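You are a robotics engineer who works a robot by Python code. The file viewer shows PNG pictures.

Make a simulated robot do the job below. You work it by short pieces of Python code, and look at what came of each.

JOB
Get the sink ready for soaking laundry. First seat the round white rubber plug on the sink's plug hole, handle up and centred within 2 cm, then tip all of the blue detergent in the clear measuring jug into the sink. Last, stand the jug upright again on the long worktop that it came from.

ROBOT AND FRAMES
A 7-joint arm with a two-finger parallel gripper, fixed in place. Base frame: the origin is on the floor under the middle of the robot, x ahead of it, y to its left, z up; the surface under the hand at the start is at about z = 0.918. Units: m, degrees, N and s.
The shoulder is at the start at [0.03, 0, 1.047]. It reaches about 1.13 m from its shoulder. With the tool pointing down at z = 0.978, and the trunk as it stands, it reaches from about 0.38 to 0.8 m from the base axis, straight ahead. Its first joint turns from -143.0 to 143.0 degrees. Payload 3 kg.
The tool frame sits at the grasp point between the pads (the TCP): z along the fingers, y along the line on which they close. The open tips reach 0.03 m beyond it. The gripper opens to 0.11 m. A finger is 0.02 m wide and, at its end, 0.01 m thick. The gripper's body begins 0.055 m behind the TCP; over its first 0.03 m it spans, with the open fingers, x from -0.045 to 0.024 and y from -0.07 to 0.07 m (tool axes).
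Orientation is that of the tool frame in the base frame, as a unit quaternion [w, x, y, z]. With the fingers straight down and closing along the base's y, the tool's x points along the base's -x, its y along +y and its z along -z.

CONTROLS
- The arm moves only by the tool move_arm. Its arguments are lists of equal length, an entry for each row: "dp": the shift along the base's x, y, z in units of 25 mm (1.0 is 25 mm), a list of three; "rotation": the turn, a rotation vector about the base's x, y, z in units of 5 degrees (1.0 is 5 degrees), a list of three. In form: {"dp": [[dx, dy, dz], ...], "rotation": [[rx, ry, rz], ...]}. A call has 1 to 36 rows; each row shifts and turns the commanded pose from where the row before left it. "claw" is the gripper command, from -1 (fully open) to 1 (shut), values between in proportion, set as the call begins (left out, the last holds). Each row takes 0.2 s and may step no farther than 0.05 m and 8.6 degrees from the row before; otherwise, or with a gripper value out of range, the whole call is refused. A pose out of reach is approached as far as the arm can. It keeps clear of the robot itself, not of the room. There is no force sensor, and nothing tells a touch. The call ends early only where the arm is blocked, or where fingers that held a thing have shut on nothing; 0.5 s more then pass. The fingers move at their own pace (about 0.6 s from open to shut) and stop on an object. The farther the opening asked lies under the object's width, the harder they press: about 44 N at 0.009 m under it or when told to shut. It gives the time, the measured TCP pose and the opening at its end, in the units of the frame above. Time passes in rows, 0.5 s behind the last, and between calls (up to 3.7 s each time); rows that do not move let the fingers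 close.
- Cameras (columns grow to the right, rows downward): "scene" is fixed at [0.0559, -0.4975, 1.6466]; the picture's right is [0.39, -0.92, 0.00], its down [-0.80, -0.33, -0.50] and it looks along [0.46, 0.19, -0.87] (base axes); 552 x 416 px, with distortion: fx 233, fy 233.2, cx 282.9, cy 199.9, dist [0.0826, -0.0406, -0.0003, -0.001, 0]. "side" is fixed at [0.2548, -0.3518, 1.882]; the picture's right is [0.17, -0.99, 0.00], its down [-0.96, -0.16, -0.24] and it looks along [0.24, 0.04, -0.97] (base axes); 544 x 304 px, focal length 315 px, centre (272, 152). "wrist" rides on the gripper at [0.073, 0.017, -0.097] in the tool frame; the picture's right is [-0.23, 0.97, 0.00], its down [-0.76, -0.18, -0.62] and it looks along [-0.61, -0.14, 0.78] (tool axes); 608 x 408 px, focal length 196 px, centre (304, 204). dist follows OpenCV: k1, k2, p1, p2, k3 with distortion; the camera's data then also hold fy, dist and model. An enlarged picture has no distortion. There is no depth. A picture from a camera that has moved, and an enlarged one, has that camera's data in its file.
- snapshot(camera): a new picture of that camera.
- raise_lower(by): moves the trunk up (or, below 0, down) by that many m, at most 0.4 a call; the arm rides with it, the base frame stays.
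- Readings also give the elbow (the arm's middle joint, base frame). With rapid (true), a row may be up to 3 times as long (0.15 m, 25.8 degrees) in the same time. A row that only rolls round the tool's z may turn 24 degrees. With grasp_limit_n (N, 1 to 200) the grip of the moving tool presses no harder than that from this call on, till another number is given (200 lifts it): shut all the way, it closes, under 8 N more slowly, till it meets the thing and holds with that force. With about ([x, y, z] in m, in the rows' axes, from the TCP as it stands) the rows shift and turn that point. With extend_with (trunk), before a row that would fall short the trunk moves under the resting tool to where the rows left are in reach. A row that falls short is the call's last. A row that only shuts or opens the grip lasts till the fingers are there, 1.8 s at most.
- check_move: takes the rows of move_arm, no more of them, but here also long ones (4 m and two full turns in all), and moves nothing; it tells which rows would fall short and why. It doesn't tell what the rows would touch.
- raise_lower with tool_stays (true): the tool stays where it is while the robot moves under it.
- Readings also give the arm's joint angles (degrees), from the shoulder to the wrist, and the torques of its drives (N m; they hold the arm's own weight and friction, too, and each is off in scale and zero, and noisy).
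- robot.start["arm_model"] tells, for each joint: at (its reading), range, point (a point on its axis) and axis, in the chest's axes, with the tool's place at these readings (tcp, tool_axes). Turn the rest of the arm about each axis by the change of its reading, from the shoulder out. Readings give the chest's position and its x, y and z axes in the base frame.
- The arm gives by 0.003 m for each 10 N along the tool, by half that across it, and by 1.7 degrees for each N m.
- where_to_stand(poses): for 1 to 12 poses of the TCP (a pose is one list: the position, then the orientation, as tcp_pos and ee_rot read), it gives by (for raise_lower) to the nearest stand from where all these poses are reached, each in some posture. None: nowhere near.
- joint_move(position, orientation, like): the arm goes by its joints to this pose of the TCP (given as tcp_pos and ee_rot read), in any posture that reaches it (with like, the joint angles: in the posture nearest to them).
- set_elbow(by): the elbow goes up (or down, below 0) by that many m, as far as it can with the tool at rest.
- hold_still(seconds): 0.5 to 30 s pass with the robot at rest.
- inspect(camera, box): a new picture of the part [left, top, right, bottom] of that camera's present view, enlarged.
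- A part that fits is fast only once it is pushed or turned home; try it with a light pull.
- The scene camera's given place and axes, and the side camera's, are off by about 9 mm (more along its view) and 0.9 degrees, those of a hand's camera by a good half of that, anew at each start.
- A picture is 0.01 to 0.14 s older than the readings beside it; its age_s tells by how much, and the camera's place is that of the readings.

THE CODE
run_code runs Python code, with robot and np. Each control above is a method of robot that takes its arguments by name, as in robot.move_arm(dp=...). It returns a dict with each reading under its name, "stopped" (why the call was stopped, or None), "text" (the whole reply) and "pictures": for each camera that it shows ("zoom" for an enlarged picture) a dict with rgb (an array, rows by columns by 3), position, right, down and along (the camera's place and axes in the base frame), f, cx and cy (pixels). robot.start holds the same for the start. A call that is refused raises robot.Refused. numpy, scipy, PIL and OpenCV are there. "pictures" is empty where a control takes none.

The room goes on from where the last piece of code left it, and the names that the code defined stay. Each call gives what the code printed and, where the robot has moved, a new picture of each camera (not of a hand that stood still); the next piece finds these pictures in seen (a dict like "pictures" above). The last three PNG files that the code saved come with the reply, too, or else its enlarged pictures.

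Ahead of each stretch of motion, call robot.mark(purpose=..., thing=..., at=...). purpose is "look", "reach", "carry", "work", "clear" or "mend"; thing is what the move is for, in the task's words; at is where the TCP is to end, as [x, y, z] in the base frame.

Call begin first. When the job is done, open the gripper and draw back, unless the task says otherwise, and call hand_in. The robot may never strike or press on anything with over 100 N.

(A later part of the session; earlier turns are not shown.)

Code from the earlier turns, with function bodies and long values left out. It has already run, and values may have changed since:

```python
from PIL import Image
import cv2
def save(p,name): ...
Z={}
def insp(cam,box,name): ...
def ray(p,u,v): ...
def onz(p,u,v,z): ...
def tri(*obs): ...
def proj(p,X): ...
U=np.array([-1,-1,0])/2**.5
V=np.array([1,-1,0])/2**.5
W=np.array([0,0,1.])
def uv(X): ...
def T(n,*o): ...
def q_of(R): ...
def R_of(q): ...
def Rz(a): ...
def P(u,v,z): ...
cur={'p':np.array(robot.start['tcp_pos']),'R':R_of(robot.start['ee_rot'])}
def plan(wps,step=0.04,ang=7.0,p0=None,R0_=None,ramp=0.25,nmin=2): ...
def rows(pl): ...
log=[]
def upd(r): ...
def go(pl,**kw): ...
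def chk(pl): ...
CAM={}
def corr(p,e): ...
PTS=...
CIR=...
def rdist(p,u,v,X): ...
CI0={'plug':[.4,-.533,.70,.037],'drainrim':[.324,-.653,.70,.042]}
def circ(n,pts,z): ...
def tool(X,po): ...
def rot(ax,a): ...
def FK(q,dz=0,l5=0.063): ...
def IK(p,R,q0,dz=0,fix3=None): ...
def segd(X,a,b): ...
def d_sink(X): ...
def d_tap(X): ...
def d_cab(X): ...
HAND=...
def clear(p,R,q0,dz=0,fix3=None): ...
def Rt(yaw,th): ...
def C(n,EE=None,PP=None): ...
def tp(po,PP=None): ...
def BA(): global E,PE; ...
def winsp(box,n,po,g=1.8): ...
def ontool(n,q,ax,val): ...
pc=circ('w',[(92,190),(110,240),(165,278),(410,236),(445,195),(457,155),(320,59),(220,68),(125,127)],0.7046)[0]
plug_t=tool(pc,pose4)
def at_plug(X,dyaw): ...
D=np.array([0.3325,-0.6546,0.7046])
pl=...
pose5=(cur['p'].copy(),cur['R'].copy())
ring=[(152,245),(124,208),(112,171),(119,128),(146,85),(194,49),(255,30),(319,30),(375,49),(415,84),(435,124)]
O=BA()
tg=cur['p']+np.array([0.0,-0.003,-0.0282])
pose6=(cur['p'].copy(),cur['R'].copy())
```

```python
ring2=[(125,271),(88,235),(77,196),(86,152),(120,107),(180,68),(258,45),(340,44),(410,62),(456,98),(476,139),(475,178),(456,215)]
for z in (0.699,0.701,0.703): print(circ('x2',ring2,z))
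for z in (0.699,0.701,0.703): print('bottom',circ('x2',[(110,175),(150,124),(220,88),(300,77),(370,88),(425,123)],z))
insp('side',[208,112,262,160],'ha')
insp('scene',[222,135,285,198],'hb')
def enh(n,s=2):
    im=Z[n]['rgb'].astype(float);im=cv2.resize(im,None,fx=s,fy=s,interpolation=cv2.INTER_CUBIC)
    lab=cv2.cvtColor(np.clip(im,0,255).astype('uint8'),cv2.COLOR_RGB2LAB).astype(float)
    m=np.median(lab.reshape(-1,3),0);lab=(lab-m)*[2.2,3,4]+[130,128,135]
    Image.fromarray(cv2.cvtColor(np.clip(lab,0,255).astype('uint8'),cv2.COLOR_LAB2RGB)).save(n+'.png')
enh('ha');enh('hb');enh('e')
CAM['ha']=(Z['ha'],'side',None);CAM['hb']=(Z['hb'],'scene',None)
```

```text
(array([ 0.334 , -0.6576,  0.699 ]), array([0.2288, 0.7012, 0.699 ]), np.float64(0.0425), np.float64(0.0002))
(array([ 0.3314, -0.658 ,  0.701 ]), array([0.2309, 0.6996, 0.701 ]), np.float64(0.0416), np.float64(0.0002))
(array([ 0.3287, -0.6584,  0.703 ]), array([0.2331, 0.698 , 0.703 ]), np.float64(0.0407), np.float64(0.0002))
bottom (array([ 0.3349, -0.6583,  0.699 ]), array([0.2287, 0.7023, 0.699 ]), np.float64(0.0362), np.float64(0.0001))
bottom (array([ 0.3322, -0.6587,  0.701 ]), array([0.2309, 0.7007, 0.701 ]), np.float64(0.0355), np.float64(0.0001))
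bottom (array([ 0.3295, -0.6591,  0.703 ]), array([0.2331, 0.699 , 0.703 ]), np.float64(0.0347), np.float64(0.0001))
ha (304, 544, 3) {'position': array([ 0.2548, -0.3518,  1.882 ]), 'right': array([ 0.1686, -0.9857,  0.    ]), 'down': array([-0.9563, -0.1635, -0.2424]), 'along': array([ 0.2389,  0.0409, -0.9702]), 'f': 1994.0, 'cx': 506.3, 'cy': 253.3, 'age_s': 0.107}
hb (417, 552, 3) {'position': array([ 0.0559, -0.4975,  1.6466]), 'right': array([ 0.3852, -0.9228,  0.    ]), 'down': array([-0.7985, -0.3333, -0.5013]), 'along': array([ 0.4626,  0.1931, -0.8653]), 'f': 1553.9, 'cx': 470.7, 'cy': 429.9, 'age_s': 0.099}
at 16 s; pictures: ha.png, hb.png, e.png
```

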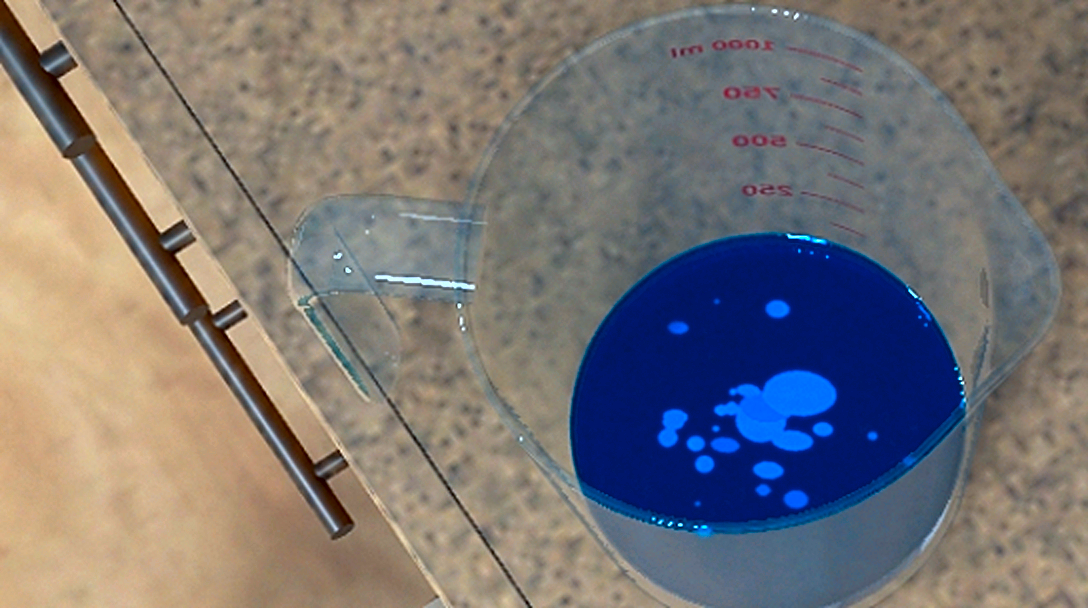

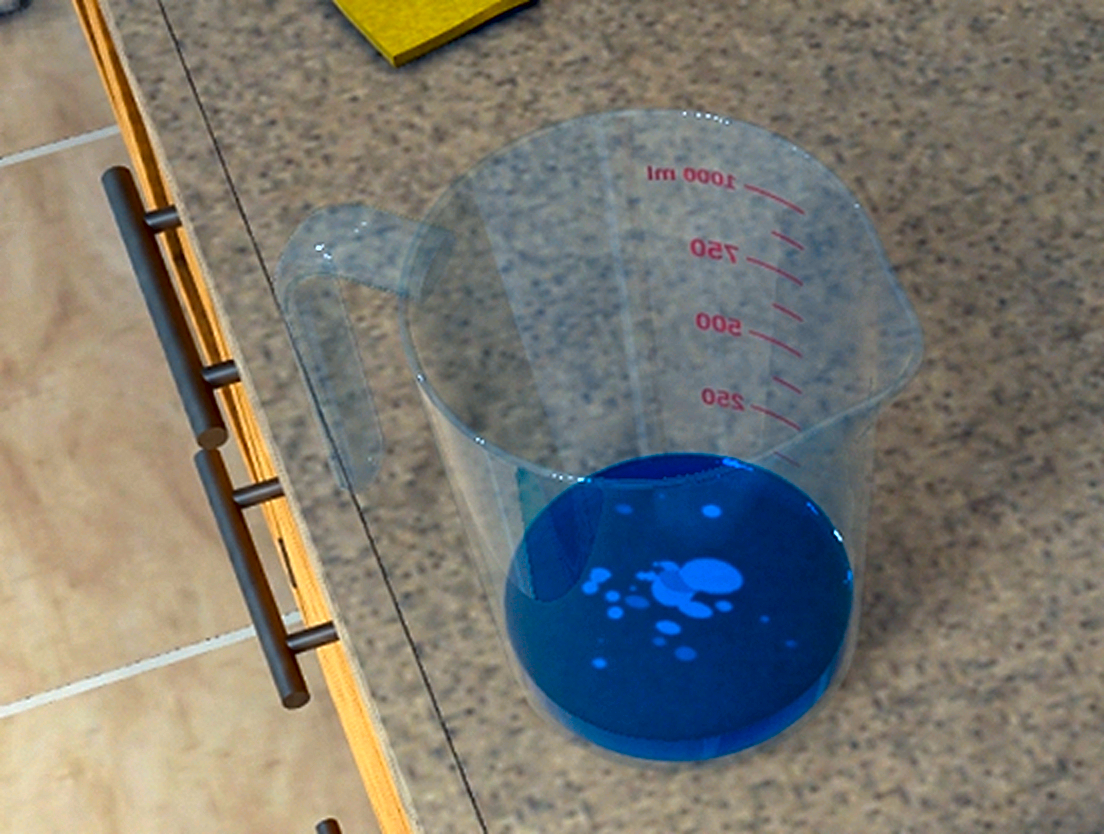

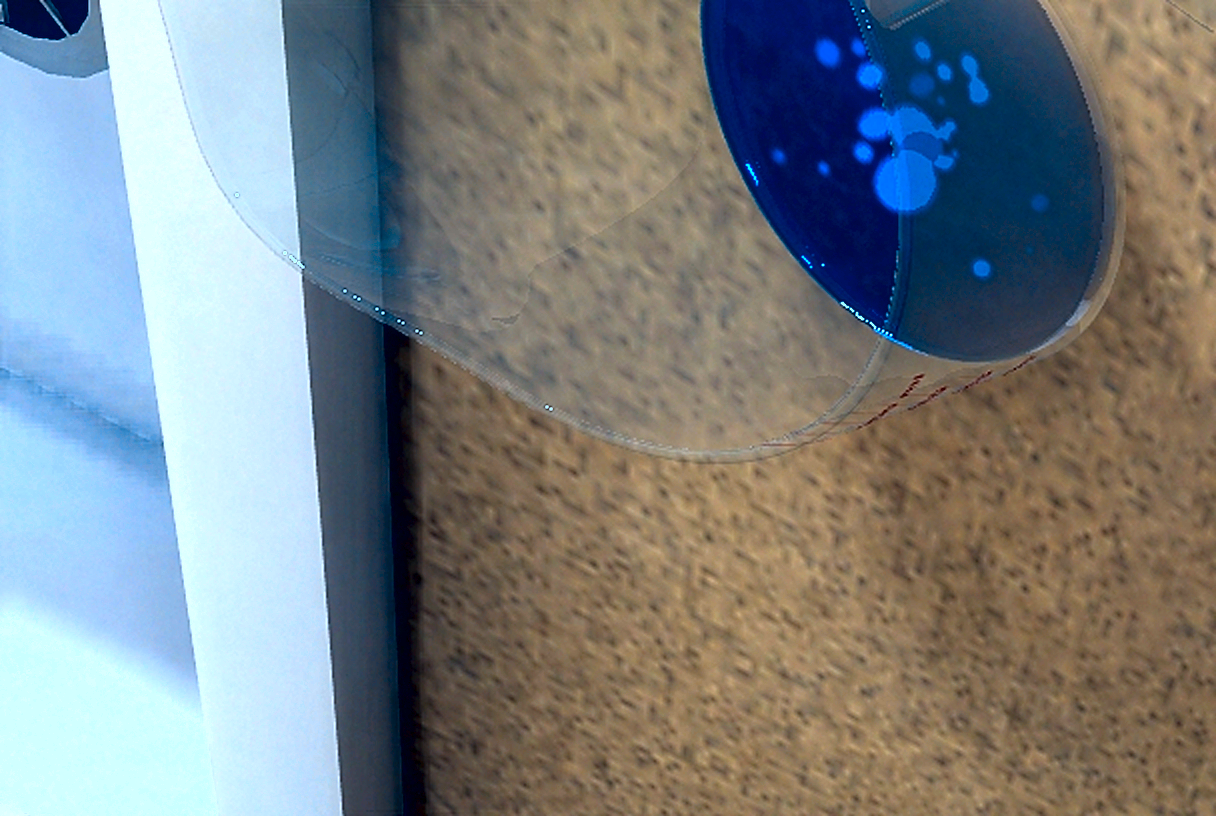

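```python
h=lambda L:[(a/2,b/2) for a,b in L]
CIR['rim']=[('ha',q) for q in h([(461,250),(480,160),(560,63),(740,6),(880,55),(505,410),(590,494),(720,530),(830,508)])]+[('hb',q) for q in h([(402,310),(440,195),(540,128),(650,109),(780,140),(421,385),(481,446),(620,486),(730,467)])]+[('e',q) for q in h([(720,461),(830,422),(890,335),(905,220),(890,100),(860,8)])]
CIR['liqc']=[('ha',q) for q in h([(570,425),(620,300),(770,233),(900,275),(965,400)])]+[('hb',q) for q in h([(505,595),(540,510),(680,453),(800,490),(853,590),(690,741)])]+[('e',q) for q in h([(701,30),(742,175),(860,322),(990,361),(1085,295),(1102,200),(1070,55)])]
CI0['rim']=[.51,-.25,1.06,.056];CI0['liqc']=[.51,-.25,.935,.047]
PTS['b1']=[('ha',777/2,309/2),('hb',711/2,511/2),('e',982/2,268/2)]
PTS['b2']=[('ha',796/2,499/2),('hb',685/2,654/2),('e',828/2,52/2)]
PTS['hend']=[('ha',370/2,400/2),('hb',345/2,490/2)]
PTS['hroot1']=[('ha',474/2,302/2),('hb',422/2,301/2)]
PTS['hroot2']=[('ha',487/2,208/2),('hb',455/2,234/2)]
PTS['sp']=[('ha',1060/2,290/2),('hb',921/2,360/2),('e',222/2,185/2)]
O=BA()
zr=O['rim'][2]
for n,L in (('ha',[(400,290),(350,290),(305,298),(420,198),(350,194),(310,205),(288,260)]),('hb',[(380,288),(330,275),(400,215),(350,204),(300,225),(280,275)])):
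    print(n,[onz(C(n),*q,zr-0.012) for q in h(L)])
def onplane(n,q,p0,nn):
    o,d=ray(C(n),*q);return o+d*((p0-o)@nn)/(d@nn)
jd=O['sp']-(O['hroot1']+O['hroot2'])/2;jd[2]=0;jd/=np.linalg.norm(jd);print('dir',jd,np.degrees(np.arctan2(jd[1],jd[0])))
jn=np.cross(W,jd)
for n,L in (('ha',[(474,302),(400,293),(350,292),(303,302),(335,352),(368,400)]),('hb',[(422,301),(380,290),(330,275),(295,282),(283,310),(310,400),(342,488)])):
    print(n,[onplane(n,q,O['hroot1'],jn) for q in h(L)])
```

```text
cost 41.64609666138336 279 [('spe', np.float64(6.5)), ('plug2p(292, 212)', np.float64(3.3)), ('knob2v', np.float64(3.0)), ('rimha(440.0, 27.5)', np.float64(-2.6)), ('plug2p(171, 207)', np.float64(-2.1))]
[[ 0.0062 -0.0096  0.002  -0.0015  0.0093  0.0013]
 [-0.0036  0.0018  0.0027  0.0053  0.0028 -0.0027]
 [-0.0035  0.0013 -0.0015 -0.0018  0.0052 -0.0017]]
[[ 0.0009 -0.0003  0.0003 -0.0018 -0.0013  0.0063]
 [-0.0009 -0.0002 -0.0002  0.0001  0.001  -0.    ]
 [-0.0003  0.0007  0.0005  0.0011  0.0004  0.0001]
 [-0.0002 -0.0032 -0.0012  0.0003  0.0012 -0.0001]
 [ 0.      0.      0.     -0.      0.     -0.    ]
 [ 0.0002  0.0019 -0.      0.0007  0.0002  0.0001]
 [ 0.      0.      0.     -0.     -0.      0.    ]]
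knob [ 0.4095 -0.5378  0.7244] [0.0907 0.6698 0.7244] [0.0019 0.0016 0.0042]
drain [ 0.3322 -0.6571  0.7001] [0.2298 0.6996 0.7001] [0.0018 0.002  0.0048]
FL [ 0.3757 -0.3081  0.947 ] [-0.0478  0.4835  0.947 ] [0.0035 0.0027 0.0105]
BL [ 0.7438 -0.6771  0.9404] [-0.0472  1.0047  0.9404] [0.0039 0.0035 0.0052]
liq [ 0.5104 -0.2533  0.9369] [-0.1817  0.54    0.9369] [0.0018 0.0017 0.0028]
cloth [ 0.6613 -0.0741  0.9223] [-0.4152  0.52    0.9223] [0.0028 0.0024 0.0026]
tapknob [ 0.2968 -0.7239  1.128 ] [0.302  0.7217 1.128 ] [0.0028 0.0037 0.0066]
tapcap [ 0.3226 -0.7498  1.1616] [0.3021 0.7583 1.1616] [0.003  0.004  0.0064]
red [ 0.4878 -0.8461  1.0309] [0.2534 0.9433 1.0309] [0.0041 0.0042 0.0067]
knob2 [ 0.4054 -0.4594  0.7258] [0.0382 0.6115 0.7258] [0.0017 0.0017 0.0024]
b1 [ 0.5309 -0.2443  0.9354] [-0.2027  0.5482  0.9354] [0.0018 0.0016 0.0026]
b2 [ 0.484  -0.2579  0.9355] [-0.1599  0.5246  0.9355] [0.0018 0.0016 0.0027]
hend [ 0.4861 -0.1543  0.9543] [-0.2346  0.4529  0.9543] [0.0023 0.002  0.0037]
hroot1 [ 0.4877 -0.192   1.0496] [-0.2091  0.4806  1.0496] [0.0021 0.0018 0.0033]
hroot2 [ 0.5085 -0.1909  1.052 ] [-0.2246  0.4945  1.052 ] [0.0022 0.0019 0.0032]
sp [ 0.5057 -0.3177  1.0659] [-0.1329  0.5822  1.0659] [0.0019 0.0016 0.0024]
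plug [ 0.4095 -0.5381  0.7048  0.0357] [0.0909 0.67   0.7048] [0.0019 0.0016 0.0039 0.0004]
drainrim [ 0.3327 -0.657   0.7009  0.0416] [0.2293 0.6998 0.7009] [0.0017 0.0018 0.0023 0.0004]
plug2 [ 0.4053 -0.4595  0.7038  0.0358] [0.0383 0.6115 0.7038] [0.0016 0.0016 0.0025 0.0004]
rim [ 0.5018 -0.2466  1.0633  0.0588] [-0.1805  0.5292  1.0633] [0.0017 0.0016 0.0022 0.0004]
liqc [ 0.5022 -0.2475  0.9348  0.0488] [-0.1801  0.5301  0.9348] [0.0018 0.0016 0.0025 0.0003]
ha [array([ 0.487 , -0.1758,  1.0513]), array([ 0.4851, -0.1651,  1.0513]), array([ 0.4817, -0.1559,  1.0513]), array([ 0.5083, -0.1757,  1.0513]), array([ 0.5066, -0.1605,  1.0513]), array([ 0.5026, -0.1524,  1.0513]), array([ 0.4895, -0.1504,  1.0513])]
hb [array([ 0.4863, -0.1815,  1.0513]), array([ 0.4852, -0.1681,  1.0513]), array([ 0.5094, -0.1751,  1.0513]), array([ 0.5078, -0.1618,  1.0513]), array([ 0.4968, -0.1535,  1.0513]), array([ 0.4804, -0.1566,  1.0513])]
dir [ 0.0601 -0.9982  0.    ] -86.55647615220393
ha [array([ 0.4876, -0.1918,  1.0492]), array([ 0.4867, -0.1756,  1.05  ]), array([ 0.486 , -0.1641,  1.0466]), array([ 0.4852, -0.1518,  1.0348]), array([ 0.4853, -0.1527,  0.9963]), array([ 0.4854, -0.1542,  0.9564])]
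hb [array([ 0.4877, -0.1922,  1.0498]), array([ 0.487 , -0.1808,  1.0495]), array([ 0.4862, -0.1673,  1.0499]), array([ 0.4855, -0.1565,  1.0431]), array([ 0.4852, -0.1507,  1.03  ]), array([ 0.4852, -0.1516,  0.9937]), array([ 0.4854, -0.1543,  0.9561])]
at 16 s; pictures: none, as the robot has not moved
```

```python
JC=np.array([0.502,-0.247,0.918])
RJ=np.array([jd,jn,W]).T   # jug frame: x to the spout, z up
LIP=np.array([0.072,0,0.146])
an=np.radians(np.arange(0,360,20))
JUG=np.r_[np.c_[.05*np.cos(an),.05*np.sin(an),0*an],np.c_[.055*np.cos(an),.055*np.sin(an),0*an+.07],np.c_[.06*np.cos(an),.06*np.sin(an),0*an+.146],[LIP]]
def grasp_in_jug(al,zh=0.100,depth=0.017):
    a=np.radians(al);z=np.array([np.cos(a),0,-np.sin(a)]);x=np.array([np.sin(a),0,np.cos(a)]);R=np.array([x,np.cross(z,x),z]).T
    return np.array([-0.094,0,zh])+(depth-0.03)*z,R
def jug_pose(lip,psi,th):  # psi: heading from +u toward +v
    d=np.cos(np.radians(psi))*U+np.sin(np.radians(psi))*V
    R=np.array([d,np.cross(W,d),W]).T@rot([0,1,0],th);return np.array(lip)-R@LIP,R
def hand(jp,G): return jp[0]+jp[1]@G[0],jp[1]@G[1]
for al in (20,30,40):
    G=grasp_in_jug(al)
    qg,t=clear(*hand((JC,RJ),G),[0,15,5,15,-50,30,-60]);print('grasp',al,t)
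    for lip,psi in ((P(.12,.65,.96),-10),(P(.13,.68,.96),-25),(P(.13,.70,.96),-45)):
        q=qg
        for th in (0,60,90,125):
            q,t=clear(*hand(jug_pose(lip+W*max(0,(60-th))/60*.15,psi,th),G),q)
            if th>80: print('   ',psi,th,t)
```

```text
grasp 20 q [-14.  17.  -3.  29. -69.  23. -15.] err 0.0 arm sink 0.117 tap 0.651 cab 0.449 | hand sink 0.068 tap 0.609
    -10 90 q [  24.   16.   25.    8.  -11.   31. -101.] err 0.0 arm sink 0.289 tap 0.162 cab 0.025 | hand sink 0.246 tap 0.134
    -10 125 q [  55.   24.   20.    5.   35.   39. -117.] err 0.0 arm sink 0.224 tap 0.071 cab 0.109 | hand sink 0.163 tap 0.043
    -25 90 q [ 18.  20.  28.   2.  -4.  33. -91.] err 0.0 arm sink 0.294 tap 0.143 cab 0.013 | hand sink 0.258 tap 0.123
    -25 125 q [  38.   22.   31.    4.   30.   36. -110.] err 0.0 arm sink 0.219 tap 0.082 cab 0.133 | hand sink 0.158 tap 0.038
    -45 90 q [ 13.  24.  30.  -3.   4.  35. -73.] err 0.0 arm sink 0.294 tap 0.137 cab 0.008 | hand sink 0.255 tap 0.103
    -45 125 q [  37.   13.   36.   13.    8.   22. -100.] err 0.0 arm sink 0.211 tap 0.111 cab 0.162 | hand sink 0.153 tap 0.061
grasp 30 q [-12.  15.  -1.  30. -71.  21. -19.] err 0.0 arm sink 0.134 tap 0.640 cab 0.427 | hand sink 0.087 tap 0.600
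    -10 90 q [  33.   17.   24.    9.    1.   31. -105.] err 0.0 arm sink 0.278 tap 0.142 cab 0.031 | hand sink 0.232 tap 0.117
    -10 125 q [  66.   24.   14.    6.   47.   39. -118.] err 0.0 arm sink 0.203 tap 0.058 cab 0.140 | hand sink 0.141 tap 0.036
    -25 90 q [ 21.  19.  29.   4.   3.  32. -95.] err 0.0 arm sink 0.287 tap 0.126 cab 0.028 | hand sink 0.236 tap 0.111
    -25 125 q [  43.   23.   30.    5.   40.   37. -113.] err 0.0 arm sink 0.196 tap 0.072 cab 0.161 | hand sink 0.135 tap 0.031
    -45 90 q [  8.  25.  36.  -3.  15.  34. -77.] err 0.0 arm sink 0.291 tap 0.124 cab 0.034 | hand sink 0.236 tap 0.095
    -45 125 q [  42.   15.   36.   14.   21.   23. -111.] err 0.0 arm sink 0.188 tap 0.104 cab 0.188 | hand sink 0.130 tap 0.056
grasp 40 q [ -9.  13.   2.  30. -71.  19. -26.] err 0.0 arm sink 0.149 tap 0.627 cab 0.403 | hand sink 0.106 tap 0.580
    -10 90 q [  37.   18.   24.    9.   12.   32. -110.] err 0.0 arm sink 0.263 tap 0.123 cab 0.052 | hand sink 0.208 tap 0.104
    -10 125 q [  81.   26.    5.    7.   61.   39. -118.] err 0.0 arm sink 0.180 tap 0.046 cab 0.170 | hand sink 0.121 tap 0.025
    -25 90 q [ 24.  19.  31.   5.  12.  32. -99.] err 0.0 arm sink 0.270 tap 0.109 cab 0.055 | hand sink 0.212 tap 0.097
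    -25 125 q [  47.   25.   29.    6.   51.   38. -115.] err 0.0 arm sink 0.172 tap 0.062 cab 0.190 | hand sink 0.116 tap 0.024
    -45 90 q [ 13.  18.  36.   4.   6.  27. -83.] err 0.0 arm sink 0.272 tap 0.113 cab 0.064 | hand sink 0.212 tap 0.089
    -45 125 q [  45.   16.   36.   15.   34.   25. -121.] err 0.0 arm sink 0.163 tap 0.098 cab 0.211 | hand sink 0.108 tap 0.051
at 16 s; pictures: none, as the robot has not moved
```

```python
HAND=np.r_[HAND,[[-0.11,0.01,-0.15],[-0.10,-0.04,-0.15],[-0.09,-0.04,-0.21]]]
FING=np.array([[x,y,z] for x in(-.01,.01) for y in (-.042,.042) for z in (0.03,-0.02)])
def d_jug(X):
    x=RJ.T@(X-JC);return min(np.hypot(max(np.hypot(x[0],x[1])-0.068,0),max(x[2]-0.147,0)),segd(x,np.array([-.09,0,.04]),np.array([-.09,0,.13]))-0.012)
G=grasp_in_jug(25)
pgj,Rgj=hand((JC,RJ),G);prej=pgj-0.062*Rgj[:,2];print(pgj,uv(prej))
def audit(pl,q,held=False,every=1):
    for i,(p,g) in enumerate(zip(*pl)):
        R=g.as_matrix();q,t=clear(p,R,q)
        if held:
            Rj=R@G[1].T;pj=p-Rj@G[0];J=pj+JUG@Rj.T
            e=f"jug sink {min(map(d_sink,J)):.3f} tap {min(map(d_tap,J)):.3f} tilt {np.degrees(np.arccos(np.clip(Rj[2,2],-1,1))):.0f} roll {np.degrees(np.arcsin(Rj[2,1])):.0f} lip {np.round(uv(J[-1]),3)}"
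        else:
            pts,_=FK(q);e=f"fing {min(map(d_sink,p+FING@R.T)):.3f} jug {min(map(d_jug,p+np.r_[HAND,FING]@R.T)):.3f} {min(map(d_jug,pts[5:-1]))-.06:.3f} {np.round(uv(p),3)}"
        if i%every==0 or i==len(pl[0])-1: print(t,e)
    return q
Rc=cur['R']
wp=[(cur['p']+P(0.003,-0.003,0.03),Rc),(P(0.19,0.655,0.87),Rt(25,20)),(P(0.08,0.59,1.03),Rt(45,0)),(P(-0.10,0.495,1.15),Rt(66,-27)),(P(-0.25,0.425,1.125),Rt(85,-54)),(prej,Rgj)]
plA=plan(wp,step=0.045,ang=7.5,ramp=0.15)
q=audit(plA,log[-1]['joint angles']);chk(plA)
l0=JC+RJ@LIP;psi0=np.degrees(np.arctan2(jd@V,jd@U))
H=lambda lip,psi,th:hand(jug_pose(lip,psi,th),G)
plB=plan([H(l0+[0,0,0.045],psi0,0),H(P(-0.02,0.605,1.125),20,14),H(P(0.10,0.61,1.065),-8,42),H(P(0.15,0.615,1.0),-15,66)],p0=pgj,R0_=Rgj,step=0.035,ang=6,ramp=0.15)
q=audit(plB,q,True)
plC=plan([H(P(0.15,0.62,0.945),-15,90),H(P(0.13,0.625,0.915),-15,122)],p0=plB[0][-1],R0_=plB[1][-1].as_matrix(),step=0.02,ang=3.5,ramp=0.15)
q=audit(plC,q,True,2)
```

```text
| hand sink 0.165 tap 0.196 fing 0.086 jug 0.096 0.141 [0.05  0.573 1.06 ]
q [ 46.  11.  -2.  24.  -8.  17. -92.] err 0.0 arm sink 0.218 tap 0.288 cab 0.134 | hand sink 0.188 tap 0.243 fing 0.111 jug 0.095 0.131 [0.02  0.557 1.087]
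q [ 42.   9.  -4.  25.  -8.  17. -89.] err 0.0 arm sink 0.241 tap 0.338 cab 0.148 | hand sink 0.210 tap 0.293 fing 0.136 jug 0.100 0.131 [-0.011  0.54   1.112]
q [ 37.   8.  -7.  25.  -9.  17. -86.] err 0.0 arm sink 0.261 tap 0.390 cab 0.165 | hand sink 0.232 tap 0.345 fing 0.157 jug 0.073 0.138 [-0.045  0.523  1.134]
q [ 31.   7.  -9.  26.  -9.  18. -83.] err 0.0 arm sink 0.279 tap 0.442 cab 0.189 | hand sink 0.253 tap 0.398 fing 0.173 jug 0.056 0.146 [-0.081  0.505  1.148]
q [ 25.   7. -12.  27.  -9.  18. -79.] err 0.0 arm sink 0.290 tap 0.491 cab 0.222 | hand sink 0.257 tap 0.449 fing 0.183 jug 0.054 0.142 [-0.117  0.487  1.15 ]
q [ 18.   7. -15.  27.  -9.  18. -74.] err 0.0 arm sink 0.281 tap 0.537 cab 0.259 | hand sink 0.245 tap 0.499 fing 0.194 jug 0.053 0.135 [-0.153  0.47   1.147]
q [ 12.   8. -18.  28. -10.  18. -69.] err 0.0 arm sink 0.269 tap 0.582 cab 0.299 | hand sink 0.229 tap 0.547 fing 0.196 jug 0.049 0.133 [-0.188  0.453  1.142]
q [  6.   8. -21.  27. -10.  18. -65.] err 0.0 arm sink 0.257 tap 0.623 cab 0.340 | hand sink 0.213 tap 0.590 fing 0.190 jug 0.043 0.134 [-0.221  0.438  1.135]
q [  2.  10. -23.  27. -11.  19. -61.] err 0.0 arm sink 0.243 tap 0.657 cab 0.378 | hand sink 0.196 tap 0.625 fing 0.182 jug 0.045 0.139 [-0.249  0.426  1.126]
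q [ -1.  11. -26.  27. -12.  19. -56.] err 0.0 arm sink 0.216 tap 0.680 cab 0.418 | hand sink 0.168 tap 0.643 fing 0.158 jug 0.040 0.136 [-0.27   0.416  1.1  ]
q [ -2.  13. -29.  27. -12.  18. -51.] err 0.0 arm sink 0.190 tap 0.691 cab 0.446 | hand sink 0.142 tap 0.652 fing 0.132 jug 0.041 0.132 [-0.28   0.412  1.072]
q [ -3.  14. -30.  27. -12.  18. -48.] err 0.0 arm sink 0.175 tap 0.697 cab 0.463 | hand sink 0.127 tap 0.657 fing 0.115 jug 0.044 0.131 [-0.286  0.409  1.055]
q [ -3.  14. -30.  27. -13.  18. -47.] err 0.0 arm sink 0.170 tap 0.699 cab 0.469 | hand sink 0.122 tap 0.659 fing 0.110 jug 0.046 0.131 [-0.288  0.408  1.05 ]
24 every row is in reach
q [  4.  15. -32.  27. -16.  16. -44.] err 0.0 arm sink 0.126 tap 0.646 cab 0.438 | hand sink 0.078 tap 0.605 jug sink 0.000 tap 0.430 tilt 0 roll -0 lip [-0.133  0.584  1.064]
q [  4.  15. -32.  28. -15.  16. -45.] err 0.0 arm sink 0.131 tap 0.646 cab 0.435 | hand sink 0.082 tap 0.605 jug sink 0.005 tap 0.429 tilt 0 roll -0 lip [-0.133  0.584  1.069]
q [  3.  14. -31.  28. -15.  16. -47.] err 0.0 arm sink 0.145 tap 0.646 cab 0.426 | hand sink 0.097 tap 0.605 jug sink 0.022 tap 0.429 tilt 0 roll -0 lip [-0.133  0.584  1.086]
q [  3.  13. -30.  28. -16.  16. -50.] err 0.0 arm sink 0.169 tap 0.647 cab 0.411 | hand sink 0.121 tap 0.606 jug sink 0.046 tap 0.428 tilt 0 roll 0 lip [-0.131  0.582  1.11 ]
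q [  6.  12. -28.  27. -15.  18. -52.] err 0.0 arm sink 0.184 tap 0.642 cab 0.387 | hand sink 0.138 tap 0.604 jug sink 0.056 tap 0.414 tilt 3 roll 1 lip [-0.114  0.579  1.119]
q [ 10.  12. -26.  25. -16.  20. -55.] err 0.0 arm sink 0.196 tap 0.628 cab 0.356 | hand sink 0.150 tap 0.594 jug sink 0.063 tap 0.394 tilt 5 roll 1 lip [-0.094  0.583  1.124]
q [ 15.  12. -24.  24. -17.  22. -57.] err 0.0 arm sink 0.209 tap 0.608 cab 0.320 | hand sink 0.160 tap 0.578 jug sink 0.066 tap 0.370 tilt 8 roll 1 lip [-0.071  0.592  1.127]
q [ 20.  13. -22.  22. -18.  23. -58.] err 0.0 arm sink 0.223 tap 0.585 cab 0.284 | hand sink 0.173 tap 0.560 jug sink 0.058 tap 0.346 tilt 11 roll 1 lip [-0.048  0.6    1.127]
q [ 23.  13. -20.  20. -18.  25. -59.] err 0.0 arm sink 0.234 tap 0.564 cab 0.249 | hand sink 0.186 tap 0.538 jug sink 0.051 tap 0.324 tilt 13 roll 0 lip [-0.027  0.605  1.126]
q [ 26.  14. -18.  19. -18.  26. -60.] err 0.0 arm sink 0.246 tap 0.542 cab 0.218 | hand sink 0.200 tap 0.513 jug sink 0.046 tap 0.305 tilt 17 roll 1 lip [-0.008  0.607  1.12 ]
q [ 29.  14. -16.  18. -18.  26. -62.] err 0.0 arm sink 0.259 tap 0.517 cab 0.185 | hand sink 0.215 tap 0.485 jug sink 0.041 tap 0.285 tilt 21 roll 1 lip [0.011 0.611 1.113]
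q [ 32.  14. -14.  17. -17.  27. -63.] err 0.0 arm sink 0.270 tap 0.491 cab 0.149 | hand sink 0.230 tap 0.455 jug sink 0.038 tap 0.266 tilt 25 roll 2 lip [0.03  0.614 1.105]
q [ 34.  14. -12.  16. -16.  28. -64.] err 0.0 arm sink 0.281 tap 0.462 cab 0.111 | hand sink 0.243 tap 0.424 jug sink 0.035 tap 0.247 tilt 29 roll 2 lip [0.049 0.617 1.096]
q [ 37.  15. -11.  15. -15.  28. -65.] err 0.0 arm sink 0.287 tap 0.431 cab 0.075 | hand sink 0.254 tap 0.393 jug sink 0.033 tap 0.230 tilt 33 roll 1 lip [0.067 0.618 1.087]
q [ 39.  15.  -9.  14. -14.  29. -66.] err 0.0 arm sink 0.284 tap 0.400 cab 0.047 | hand sink 0.256 tap 0.363 jug sink 0.030 tap 0.217 tilt 37 roll 1 lip [0.083 0.616 1.077]
q [ 41.  16.  -7.  13. -12.  29. -67.] err 0.0 arm sink 0.282 tap 0.370 cab 0.031 | hand sink 0.251 tap 0.334 jug sink 0.028 tap 0.202 tilt 42 roll 0 lip [0.098 0.611 1.066]
q [ 43.  15.  -6.  14.  -9.  28. -69.] err 0.0 arm sink 0.281 tap 0.340 cab 0.025 | hand sink 0.251 tap 0.304 jug sink 0.024 tap 0.188 tilt 47 roll 0 lip [0.111 0.611 1.051]
q [ 45.  15.  -4.  14.  -7.  27. -73.] err 0.0 arm sink 0.282 tap 0.309 cab 0.022 | hand sink 0.253 tap 0.274 jug sink 0.022 tap 0.175 tilt 53 roll 0 lip [0.123 0.613 1.036]
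q [ 47.  15.  -2.  15.  -4.  26. -76.] err 0.0 arm sink 0.283 tap 0.277 cab 0.022 | hand sink 0.255 tap 0.245 jug sink 0.022 tap 0.161 tilt 58 roll 0 lip [0.134 0.614 1.021]
q [ 49.  15.  -1.  15.  -2.  26. -79.] err 0.0 arm sink 0.283 tap 0.252 cab 0.024 | hand sink 0.257 tap 0.223 jug sink 0.024 tap 0.151 tilt 62 roll 0 lip [0.143 0.615 1.009]
q [ 50.  15.   0.  15.  -0.  26. -81.] err 0.0 arm sink 0.283 tap 0.237 cab 0.026 | hand sink 0.258 tap 0.209 jug sink 0.026 tap 0.145 tilt 65 roll 0 lip [0.148 0.615 1.002]
q [ 51.  15.   1.  15.  -0.  26. -81.] err 0.0 arm sink 0.284 tap 0.232 cab 0.026 | hand sink 0.258 tap 0.204 jug sink 0.026 tap 0.143 tilt 66 roll 0 lip [0.15  0.615 1.   ]
q [ 51.  15.   1.  15.  -0.  26. -81.] err 0.0 arm sink 0.284 tap 0.232 cab 0.026 | hand sink 0.258 tap 0.204 jug sink 0.026 tap 0.143 tilt 66 roll 0 lip [0.15  0.615 1.   ]
q [ 51.  15.   2.  15.   1.  25. -84.] err 0.0 arm sink 0.284 tap 0.222 cab 0.031 | hand sink 0.257 tap 0.195 jug sink 0.026 tap 0.141 tilt 68 roll 0 lip [0.151 0.615 0.993]
q [ 53.  15.   4.  15.   5.  25. -90.] err 0.0 arm sink 0.285 tap 0.196 cab 0.042 | hand sink 0.248 tap 0.172 jug sink 0.025 tap 0.137 tilt 75 roll 0 lip [0.153 0.617 0.976]
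q [ 55.  15.   6.  16.   8.  25. -96.] err 0.0 arm sink 0.276 tap 0.170 cab 0.042 | hand sink 0.236 tap 0.148 jug sink 0.026 tap 0.132 tilt 82 roll 0 lip [0.152 0.618 0.961]
q [  57.   15.    9.   15.   12.   25. -102.] err 0.0 arm sink 0.262 tap 0.147 cab 0.052 | hand sink 0.223 tap 0.126 jug sink 0.030 tap 0.128 tilt 89 roll 0 lip [0.15  0.62  0.947]
q [  58.   16.   11.   15.   16.   26. -108.] err 0.0 arm sink 0.245 tap 0.126 cab 0.072 | hand sink 0.200 tap 0.105 jug sink 0.035 tap 0.124 tilt 96 roll 0 lip [0.147 0.621 0.936]
q [  60.   17.   13.   14.   20.   27. -114.] err 0.0 arm sink 0.227 tap 0.107 cab 0.093 | hand sink 0.176 tap 0.085 jug sink 0.042 tap 0.123 tilt 103 roll 0 lip [0.143 0.623 0.927]
q [  62.   18.   14.   14.   25.   29. -118.] err 0.0 arm sink 0.207 tap 0.091 cab 0.118 | hand sink 0.151 tap 0.067 jug sink 0.052 tap 0.121 tilt 110 roll 0 lip [0.139 0.624 0.921]
q [  64.   20.   15.   13.   30.   31. -122.] err 0.0 arm sink 0.186 tap 0.080 cab 0.145 | hand sink 0.127 tap 0.053 jug sink 0.051 tap 0.120 tilt 117 roll 0 lip [0.134 0.625 0.917]
q [  66.   21.   15.   12.   34.   33. -124.] err 0.0 arm sink 0.170 tap 0.076 cab 0.165 | hand sink 0.109 tap 0.047 jug sink 0.049 tap 0.121 tilt 121 roll 0 lip [0.13  0.625 0.915]
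q [  66.   21.   15.   12.   34.   33. -125.] err 0.0 arm sink 0.168 tap 0.075 cab 0.168 | hand sink 0.107 tap 0.047 jug sink 0.048 tap 0.121 tilt 122 roll 0 lip [0.13  0.625 0.915]
at 16 s; pictures: scene, wrist, side
```

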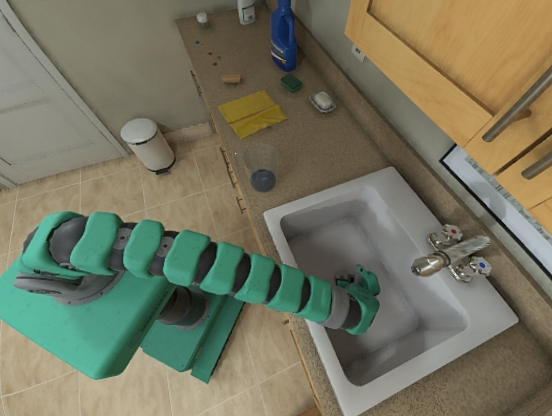

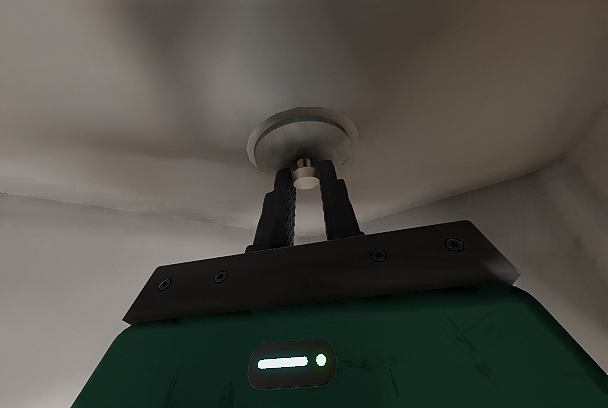

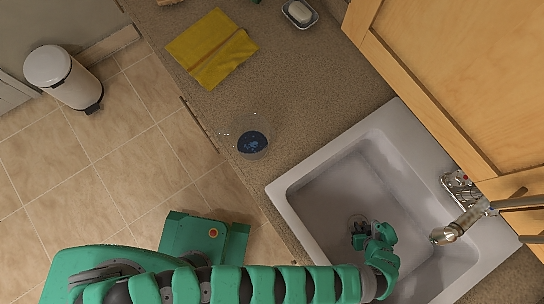

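```python
q=audit((plA[0][:13],plA[1][:13]),log[-1]['joint angles'])
print()
wp=[(cur['p']+P(-0.002,-0.004,0.03),Rc),(P(0.16,0.64,0.87),Rt(25,18)),(P(0.06,0.575,1.03),Rt(45,-3)),(P(-0.10,0.49,1.15),Rt(66,-28)),(P(-0.25,0.42,1.125),Rt(85,-54)),(prej,Rgj)]
plA=plan(wp,step=0.045,ang=7.5,ramp=0.15)
q=audit((plA[0][:13],plA[1][:13]),log[-1]['joint angles'])
```

```text
q [  69.   35.    6.    3.   35.   24. -109.] err 0.0 arm sink 0.031 tap 0.080 cab 0.323 | hand sink 0.053 tap 0.093 fing 0.009 jug 0.324 0.267 [0.241 0.695 0.744]
q [  69.   35.    6.    3.   35.   24. -109.] err 0.0 arm sink 0.035 tap 0.076 cab 0.317 | hand sink 0.053 tap 0.087 fing 0.015 jug 0.325 0.269 [0.242 0.694 0.75 ]
q [  68.   34.    7.    4.   35.   24. -110.] err 0.0 arm sink 0.048 tap 0.065 cab 0.301 | hand sink 0.053 tap 0.069 fing 0.034 jug 0.327 0.273 [0.244 0.693 0.768]
q [  65.   31.    8.    6.   31.   23. -112.] err 0.0 arm sink 0.066 tap 0.044 cab 0.268 | hand sink 0.055 tap 0.044 fing 0.062 jug 0.320 0.277 [0.239 0.686 0.797]
q [  62.   28.    9.    9.   25.   22. -113.] err 0.0 arm sink 0.075 tap 0.026 cab 0.230 | hand sink 0.054 tap 0.044 fing 0.095 jug 0.297 0.287 [0.219 0.673 0.83 ]
q [  59.   26.   10.   12.   18.   20. -113.] err 0.0 arm sink 0.074 tap 0.025 cab 0.199 | hand sink 0.051 tap 0.074 fing 0.090 jug 0.269 0.303 [0.195 0.658 0.863]
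q [  58.   23.   10.   15.   12.   19. -110.] err 0.0 arm sink 0.084 tap 0.038 cab 0.170 | hand sink 0.049 tap 0.094 fing 0.080 jug 0.243 0.276 [0.173 0.644 0.898]
q [  57.   20.    8.   17.    6.   18. -107.] err 0.0 arm sink 0.103 tap 0.069 cab 0.145 | hand sink 0.053 tap 0.089 fing 0.070 jug 0.212 0.245 [0.152 0.631 0.933]
q [  56.   18.    6.   18.    1.   17. -104.] err 0.0 arm sink 0.127 tap 0.104 cab 0.124 | hand sink 0.079 tap 0.106 fing 0.059 jug 0.178 0.214 [0.13  0.618 0.968]
q [  55.   16.    4.   20.   -2.   17. -101.] err 0.0 arm sink 0.152 tap 0.142 cab 0.121 | hand sink 0.111 tap 0.126 fing 0.052 jug 0.145 0.187 [0.106 0.604 1.001]
q [ 52.  14.   2.  21.  -5.  17. -98.] err 0.0 arm sink 0.176 tap 0.187 cab 0.114 | hand sink 0.142 tap 0.154 fing 0.065 jug 0.116 0.162 [0.079 0.589 1.031]
q [ 50.  13.   0.  23.  -6.  17. -95.] err 0.0 arm sink 0.197 tap 0.237 cab 0.122 | hand sink 0.165 tap 0.196 fing 0.086 jug 0.096 0.141 [0.05  0.573 1.06 ]
q [ 46.  11.  -2.  24.  -8.  17. -92.] err 0.0 arm sink 0.218 tap 0.288 cab 0.134 | hand sink 0.188 tap 0.243 fing 0.111 jug 0.095 0.131 [0.02  0.557 1.087]

q [  69.   35.    6.    3.   35.   24. -109.] err 0.0 arm sink 0.031 tap 0.080 cab 0.323 | hand sink 0.053 tap 0.093 fing 0.009 jug 0.324 0.267 [0.241 0.695 0.744]
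q [  68.   35.    6.    3.   35.   24. -110.] err 0.0 arm sink 0.036 tap 0.075 cab 0.316 | hand sink 0.053 tap 0.087 fing 0.016 jug 0.324 0.268 [0.241 0.694 0.75 ]
q [  67.   33.    7.    5.   35.   23. -111.] err 0.0 arm sink 0.050 tap 0.064 cab 0.297 | hand sink 0.052 tap 0.068 fing 0.035 jug 0.322 0.272 [0.239 0.692 0.769]
q [  64.   31.    9.    7.   30.   22. -113.] err 0.0 arm sink 0.066 tap 0.042 cab 0.262 | hand sink 0.052 tap 0.049 fing 0.064 jug 0.309 0.276 [0.229 0.683 0.799]
q [  60.   27.   10.   11.   24.   20. -114.] err 0.0 arm sink 0.068 tap 0.034 cab 0.228 | hand sink 0.046 tap 0.065 fing 0.093 jug 0.277 0.288 [0.202 0.665 0.828]
q [  57.   25.   11.   14.   17.   18. -112.] err 0.0 arm sink 0.062 tap 0.047 cab 0.200 | hand sink 0.039 tap 0.102 fing 0.079 jug 0.243 0.279 [0.172 0.647 0.856]
q [  56.   22.    9.   17.   10.   16. -108.] err 0.0 arm sink 0.070 tap 0.067 cab 0.174 | hand sink 0.035 tap 0.118 fing 0.067 jug 0.212 0.244 [0.147 0.632 0.889]
q [  56.   20.    7.   19.    4.   16. -103.] err 0.0 arm sink 0.089 tap 0.101 cab 0.153 | hand sink 0.039 tap 0.119 fing 0.055 jug 0.178 0.212 [0.126 0.617 0.926]
q [ 55.  17.   5.  20.  -0.  15. -99.] err 0.0 arm sink 0.116 tap 0.136 cab 0.140 | hand sink 0.071 tap 0.132 fing 0.044 jug 0.147 0.182 [0.105 0.604 0.963]
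q [ 53.  15.   3.  21.  -3.  16. -96.] err 0.0 arm sink 0.145 tap 0.173 cab 0.131 | hand sink 0.109 tap 0.153 fing 0.039 jug 0.114 0.157 [0.083 0.589 1.   ]
q [ 51.  14.   0.  23.  -5.  16. -93.] err 0.0 arm sink 0.172 tap 0.218 cab 0.126 | hand sink 0.141 tap 0.184 fing 0.060 jug 0.088 0.135 [0.058 0.574 1.033]
q [ 48.  12.  -2.  24.  -7.  16. -90.] err 0.0 arm sink 0.196 tap 0.269 cab 0.137 | hand sink 0.166 tap 0.227 fing 0.088 jug 0.080 0.121 [0.03  0.557 1.063]
q [ 44.  10.  -4.  25.  -8.  16. -88.] err 0.0 arm sink 0.223 tap 0.319 cab 0.150 | hand sink 0.192 tap 0.275 fing 0.117 jug 0.088 0.120 [0.    0.542 1.093]
at 16 s; pictures: none, as the robot has not moved
```

```python
robot.mark(purpose='clear',thing='round white rubber plug',at=cur['p'].tolist())
upd(robot.move_arm(dp=[[0,0,0]],rotation=[[0,0,0]],claw=-0.1))
Rc=cur['R']
wp=[(cur['p']+P(-0.003,-0.004,0.024),Rc),(P(0.155,0.65,0.84),Rt(27,20)),(P(0.06,0.578,1.03),Rt(46,-3)),(P(-0.10,0.49,1.155),Rt(66,-28)),(P(-0.25,0.42,1.125),Rt(85,-54)),(prej,Rgj)]
plA=plan(wp,step=0.045,ang=7.5,ramp=0.18)
r=chk(plA)
if 'every row is in reach' in r['text']:
    robot.mark(purpose='reach',thing='clear measuring jug',at=pgj.tolist())
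    go(plA)
    pose7=(cur['p'].copy(),cur['R'].copy())
    insp('side',[335,207,385,242],'pa')
    winsp([150,20,470,290],'ja',pose7,1.2)
```

```text
t: 16.9
tcp_pos: [0.3217, -0.6607, 0.7431]
ee_rot: [0.257, -0.128, 0.957, 0.037]
width: 0.0605
joint angles: [68.6, 35.2, 5.8, 2.5, 34.9, 23.9, -108.6]
joint torques: [-2.16, -29.63, -0.78, -5.15, 1.55, -0.01, -0.11]
elbow: [0.1569, -0.5035, 1.0822]
joints allow a turn about the tool's z of: [280.0, -70.0]
trunk travel left (down, up): [-0.425, 0.065]
chest position: [-0.0002, 0.0001, 1.1322]
chest axes: [[1.0, 0.0, -0.0003], [0.0, 1.0, 0.0001], [0.0003, -0.0001, 1.0]]
uv [0.2397 0.6947 0.7431]
24 every row is in reach
t: 22.4
tcp_pos: [0.4942, -0.0844, 1.0497]
ee_rot: [0.369, 0.616, -0.576, 0.391]
width: 0.0605
joint angles: [-2.7, 13.9, -30.1, 26.9, -13.0, 18.6, -47.4]
joint torques: [-1.44, -18.86, -0.48, 0.15, -1.26, 0.54, -0.11]
elbow: [0.3451, 0.2154, 1.3289]
joints allow a turn about the tool's z of: [220.0, -150.0]
trunk travel left (down, up): [-0.425, 0.065]
chest position: [0.0006, 0.0003, 1.13]
chest axes: [[1.0, 0.0, -0.0004], [0.0, 1.0, 0.0], [0.0004, 0.0, 1.0]]
uv [-0.2898  0.4091  1.0497]
pa (304, 544, 3) {'position': array([ 0.2548, -0.3518,  1.882 ]), 'right': array([ 0.1686, -0.9857,  0.    ]), 'down': array([-0.9563, -0.1635, -0.2424]), 'along': array([ 0.2389,  0.0409, -0.9702]), 'f': 2734.6, 'cx': -492.3, 'cy': -477.7, 'age_s': 0.095}
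ja (408, 608, 3) {'position': array([ 0.473 , -0.0266,  1.1579]), 'right': array([-0.9787,  0.034 , -0.2025]), 'down': array([ 0.12  ,  0.8952, -0.4292]), 'along': array([ 0.1666, -0.4444, -0.8802]), 'f': 296.3, 'cx': 294.9, 'cy': 278.0, 'age_s': 0.037}
at 22 s; pictures: scene, wrist, side, pa.png, ja.png
```

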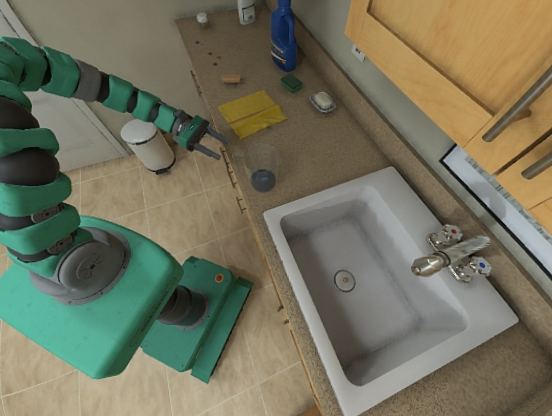

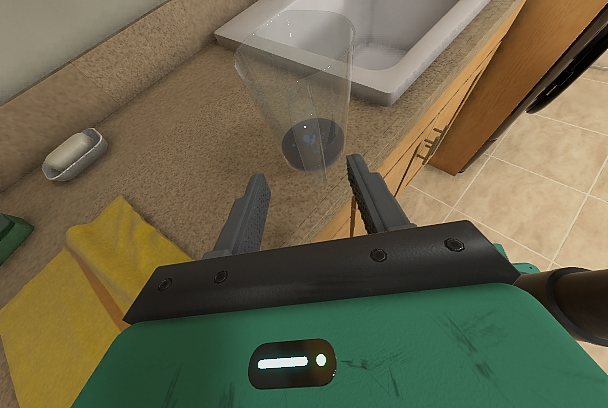

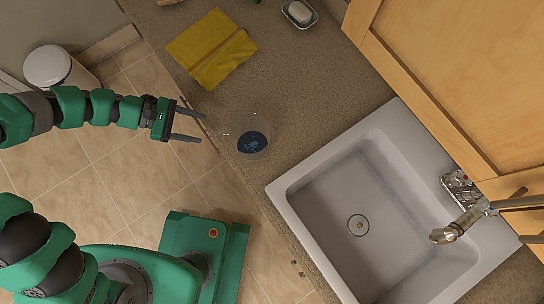

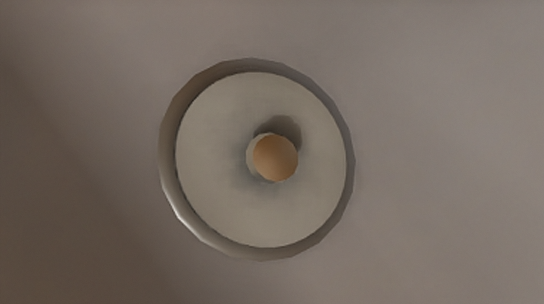

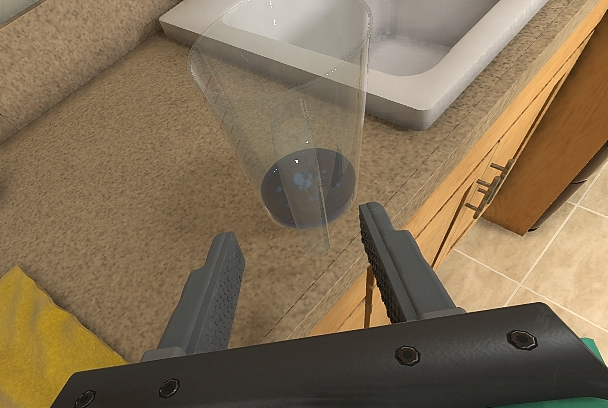

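```python
winsp([170,0,470,204],'jb',pose7,1.0)
HND=np.array([[x,y,z] for y in (-0.0107,0.0107) for x,z in [(-.056,.133),(-.07,.133),(-.082,.132),(-.091,.125),(-.096,.112),(-.095,.076),(-.093,.038)]])
def overlay(n,jp,s=2,fn=None):
    im=cv2.resize(Z[n]['rgb'],None,fx=s,fy=s,interpolation=cv2.INTER_CUBIC)
    lab=cv2.cvtColor(im,cv2.COLOR_RGB2LAB).astype(float);m=np.median(lab.reshape(-1,3),0);lab=(lab-m)*[1.6,2.5,3]+[130,128,135]
    im=cv2.cvtColor(np.clip(lab,0,255).astype('uint8'),cv2.COLOR_LAB2RGB)
    for pts,col in ((JUG[36:],(255,0,0)),(JUG[:18],(255,255,0)),(HND,(0,255,0))):
        for X in jp[0]+pts@jp[1].T:
            a=(proj(C(n),X)+0.5)*s-0.5;cv2.circle(im,(int(a[0]),int(a[1])),2,col,-1)
    Image.fromarray(im).save((fn or n)+'.png')
overlay('jb',(JC,RJ))
insp('side',[140,85,290,170],'jc');CAM['jc']=(Z['jc'],'side',None);overlay('jc',(JC,RJ))
for y in (-.0303,.0303): print(proj(C('jc'),pose7[0]+pose7[1]@[0.01,y,0.03])*2)
```

```text
jb (408, 608, 3) {'position': array([ 0.473 , -0.0266,  1.1579]), 'right': array([-0.9787,  0.034 , -0.2025]), 'down': array([ 0.12  ,  0.8952, -0.4292]), 'along': array([ 0.1666, -0.4444, -0.8802]), 'f': 392.2, 'cx': 272.0, 'cy': 408.0, 'age_s': 0.037}
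jc (304, 544, 3) {'position': array([ 0.2548, -0.3518,  1.882 ]), 'right': array([ 0.1686, -0.9857,  0.    ]), 'down': array([-0.9563, -0.1635, -0.2424]), 'along': array([ 0.2389,  0.0409, -0.9702]), 'f': 1126.0, 'cx': 475.9, 'cy': 239.6, 'age_s': 0.095}
[473.9449 240.3915]
[448.8026 387.5164]
at 22 s; pictures: jb.png, jc.png
```

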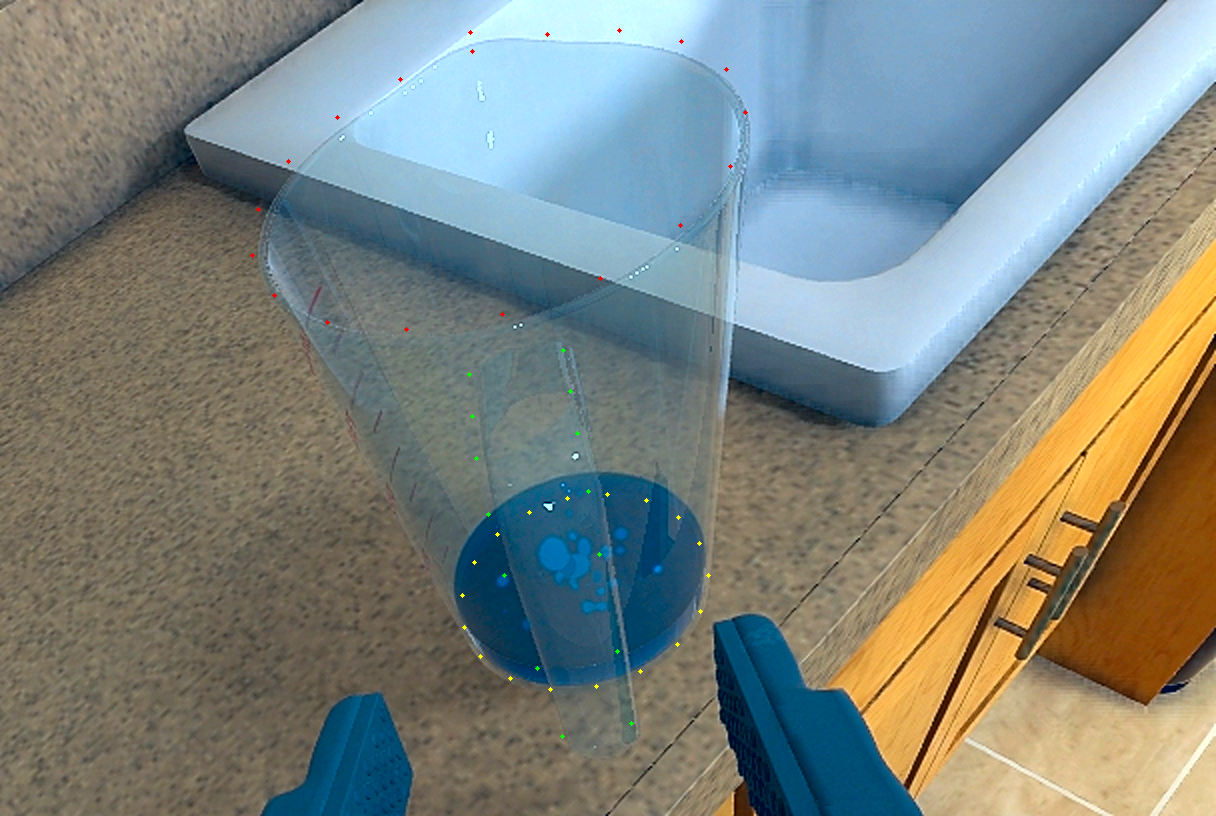

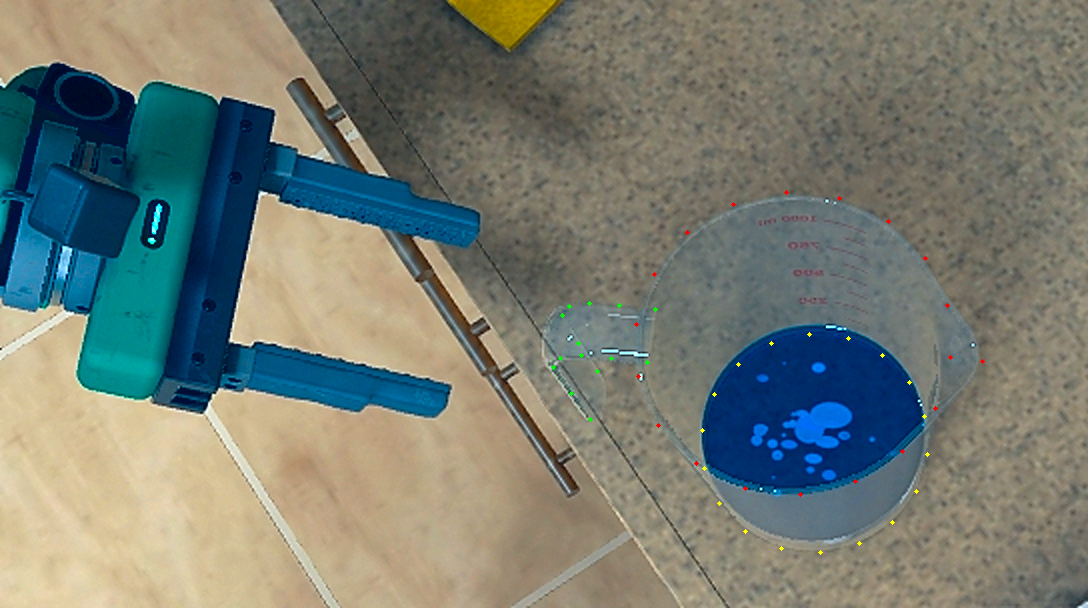

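```python
G=grasp_in_jug(25,0.100,0.021)
pgj,Rgj=hand((JC+[-0.001,0,0],RJ),G)
robot.mark(purpose='reach',thing='clear measuring jug',at=pgj.tolist())
go(plan([(pgj,Rgj)],step=0.02));print(pgj)
if np.linalg.norm(cur['p']-pgj)<0.006:
    upd(robot.move_arm(dp=[[0,0,0]],rotation=[[0,0,0]],claw=1,grasp_limit_n=200))
pose8=(cur['p'].copy(),cur['R'].copy())
winsp([150,30,470,245],'jd',pose8,1.0);overlay('jd',(JC,RJ))
insp('scene',[190,120,300,203],'je');CAM['je']=(Z['je'],'scene',None);overlay('je',(JC,RJ))
```

```text
t: 23.8
tcp_pos: [0.4939, -0.1435, 1.0231]
ee_rot: [0.367, 0.613, -0.579, 0.392]
width: 0.0605
joint angles: [3.3, 15.0, -30.4, 28.0, -19.3, 15.7, -41.5]
joint torques: [-1.22, -19.68, 0.77, 2.04, -1.22, 0.97, -0.07]
elbow: [0.3704, 0.1745, 1.3073]
joints allow a turn about the tool's z of: [220.0, -150.0]
trunk travel left (down, up): [-0.425, 0.065]
chest position: [0.0021, 0.0001, 1.132]
chest axes: [[1.0, 0.0, -0.0005], [0.0, 1.0, -0.0001], [0.0005, 0.0001, 1.0]]
uv [-0.2478  0.4507  1.0231]
[ 0.4949 -0.145   1.0218]
t: 24.7
tcp_pos: [0.4943, -0.1438, 1.0227]
ee_rot: [0.367, 0.614, -0.578, 0.392]
width: 0.0216
joint angles: [3.4, 15.0, -30.5, 27.9, -19.4, 15.7, -41.5]
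joint torques: [-1.18, -18.48, 1.45, 2.29, -1.3, 0.47, -0.05]
elbow: [0.3704, 0.1745, 1.3073]
joints allow a turn about the tool's z of: [220.0, -150.0]
trunk travel left (down, up): [-0.425, 0.065]
chest position: [0.0021, 0.0001, 1.132]
chest axes: [[1.0, 0.0, -0.0005], [0.0, 1.0, 0.0], [0.0005, 0.0, 1.0]]
uv [-0.2478  0.4512  1.0227]
jd (408, 608, 3) {'position': array([ 0.4731, -0.0883,  1.1298]), 'right': array([-0.9776,  0.0377, -0.2069]), 'down': array([ 0.1247,  0.8959, -0.4264]), 'along': array([ 0.1692, -0.4426, -0.8805]), 'f': 372.1, 'cx': 292.6, 'cy': 330.2, 'age_s': 0.055}
je (417, 552, 3) {'position': array([ 0.0559, -0.4975,  1.6466]), 'right': array([ 0.3852, -0.9228,  0.    ]), 'down': array([-0.7985, -0.3333, -0.5013]), 'along': array([ 0.4626,  0.1931, -0.8653]), 'f': 1181.7, 'cx': 465.2, 'cy': 401.2, 'age_s': 0.104}
at 25 s; pictures: scene, wrist, side, jd.png, je.png
```

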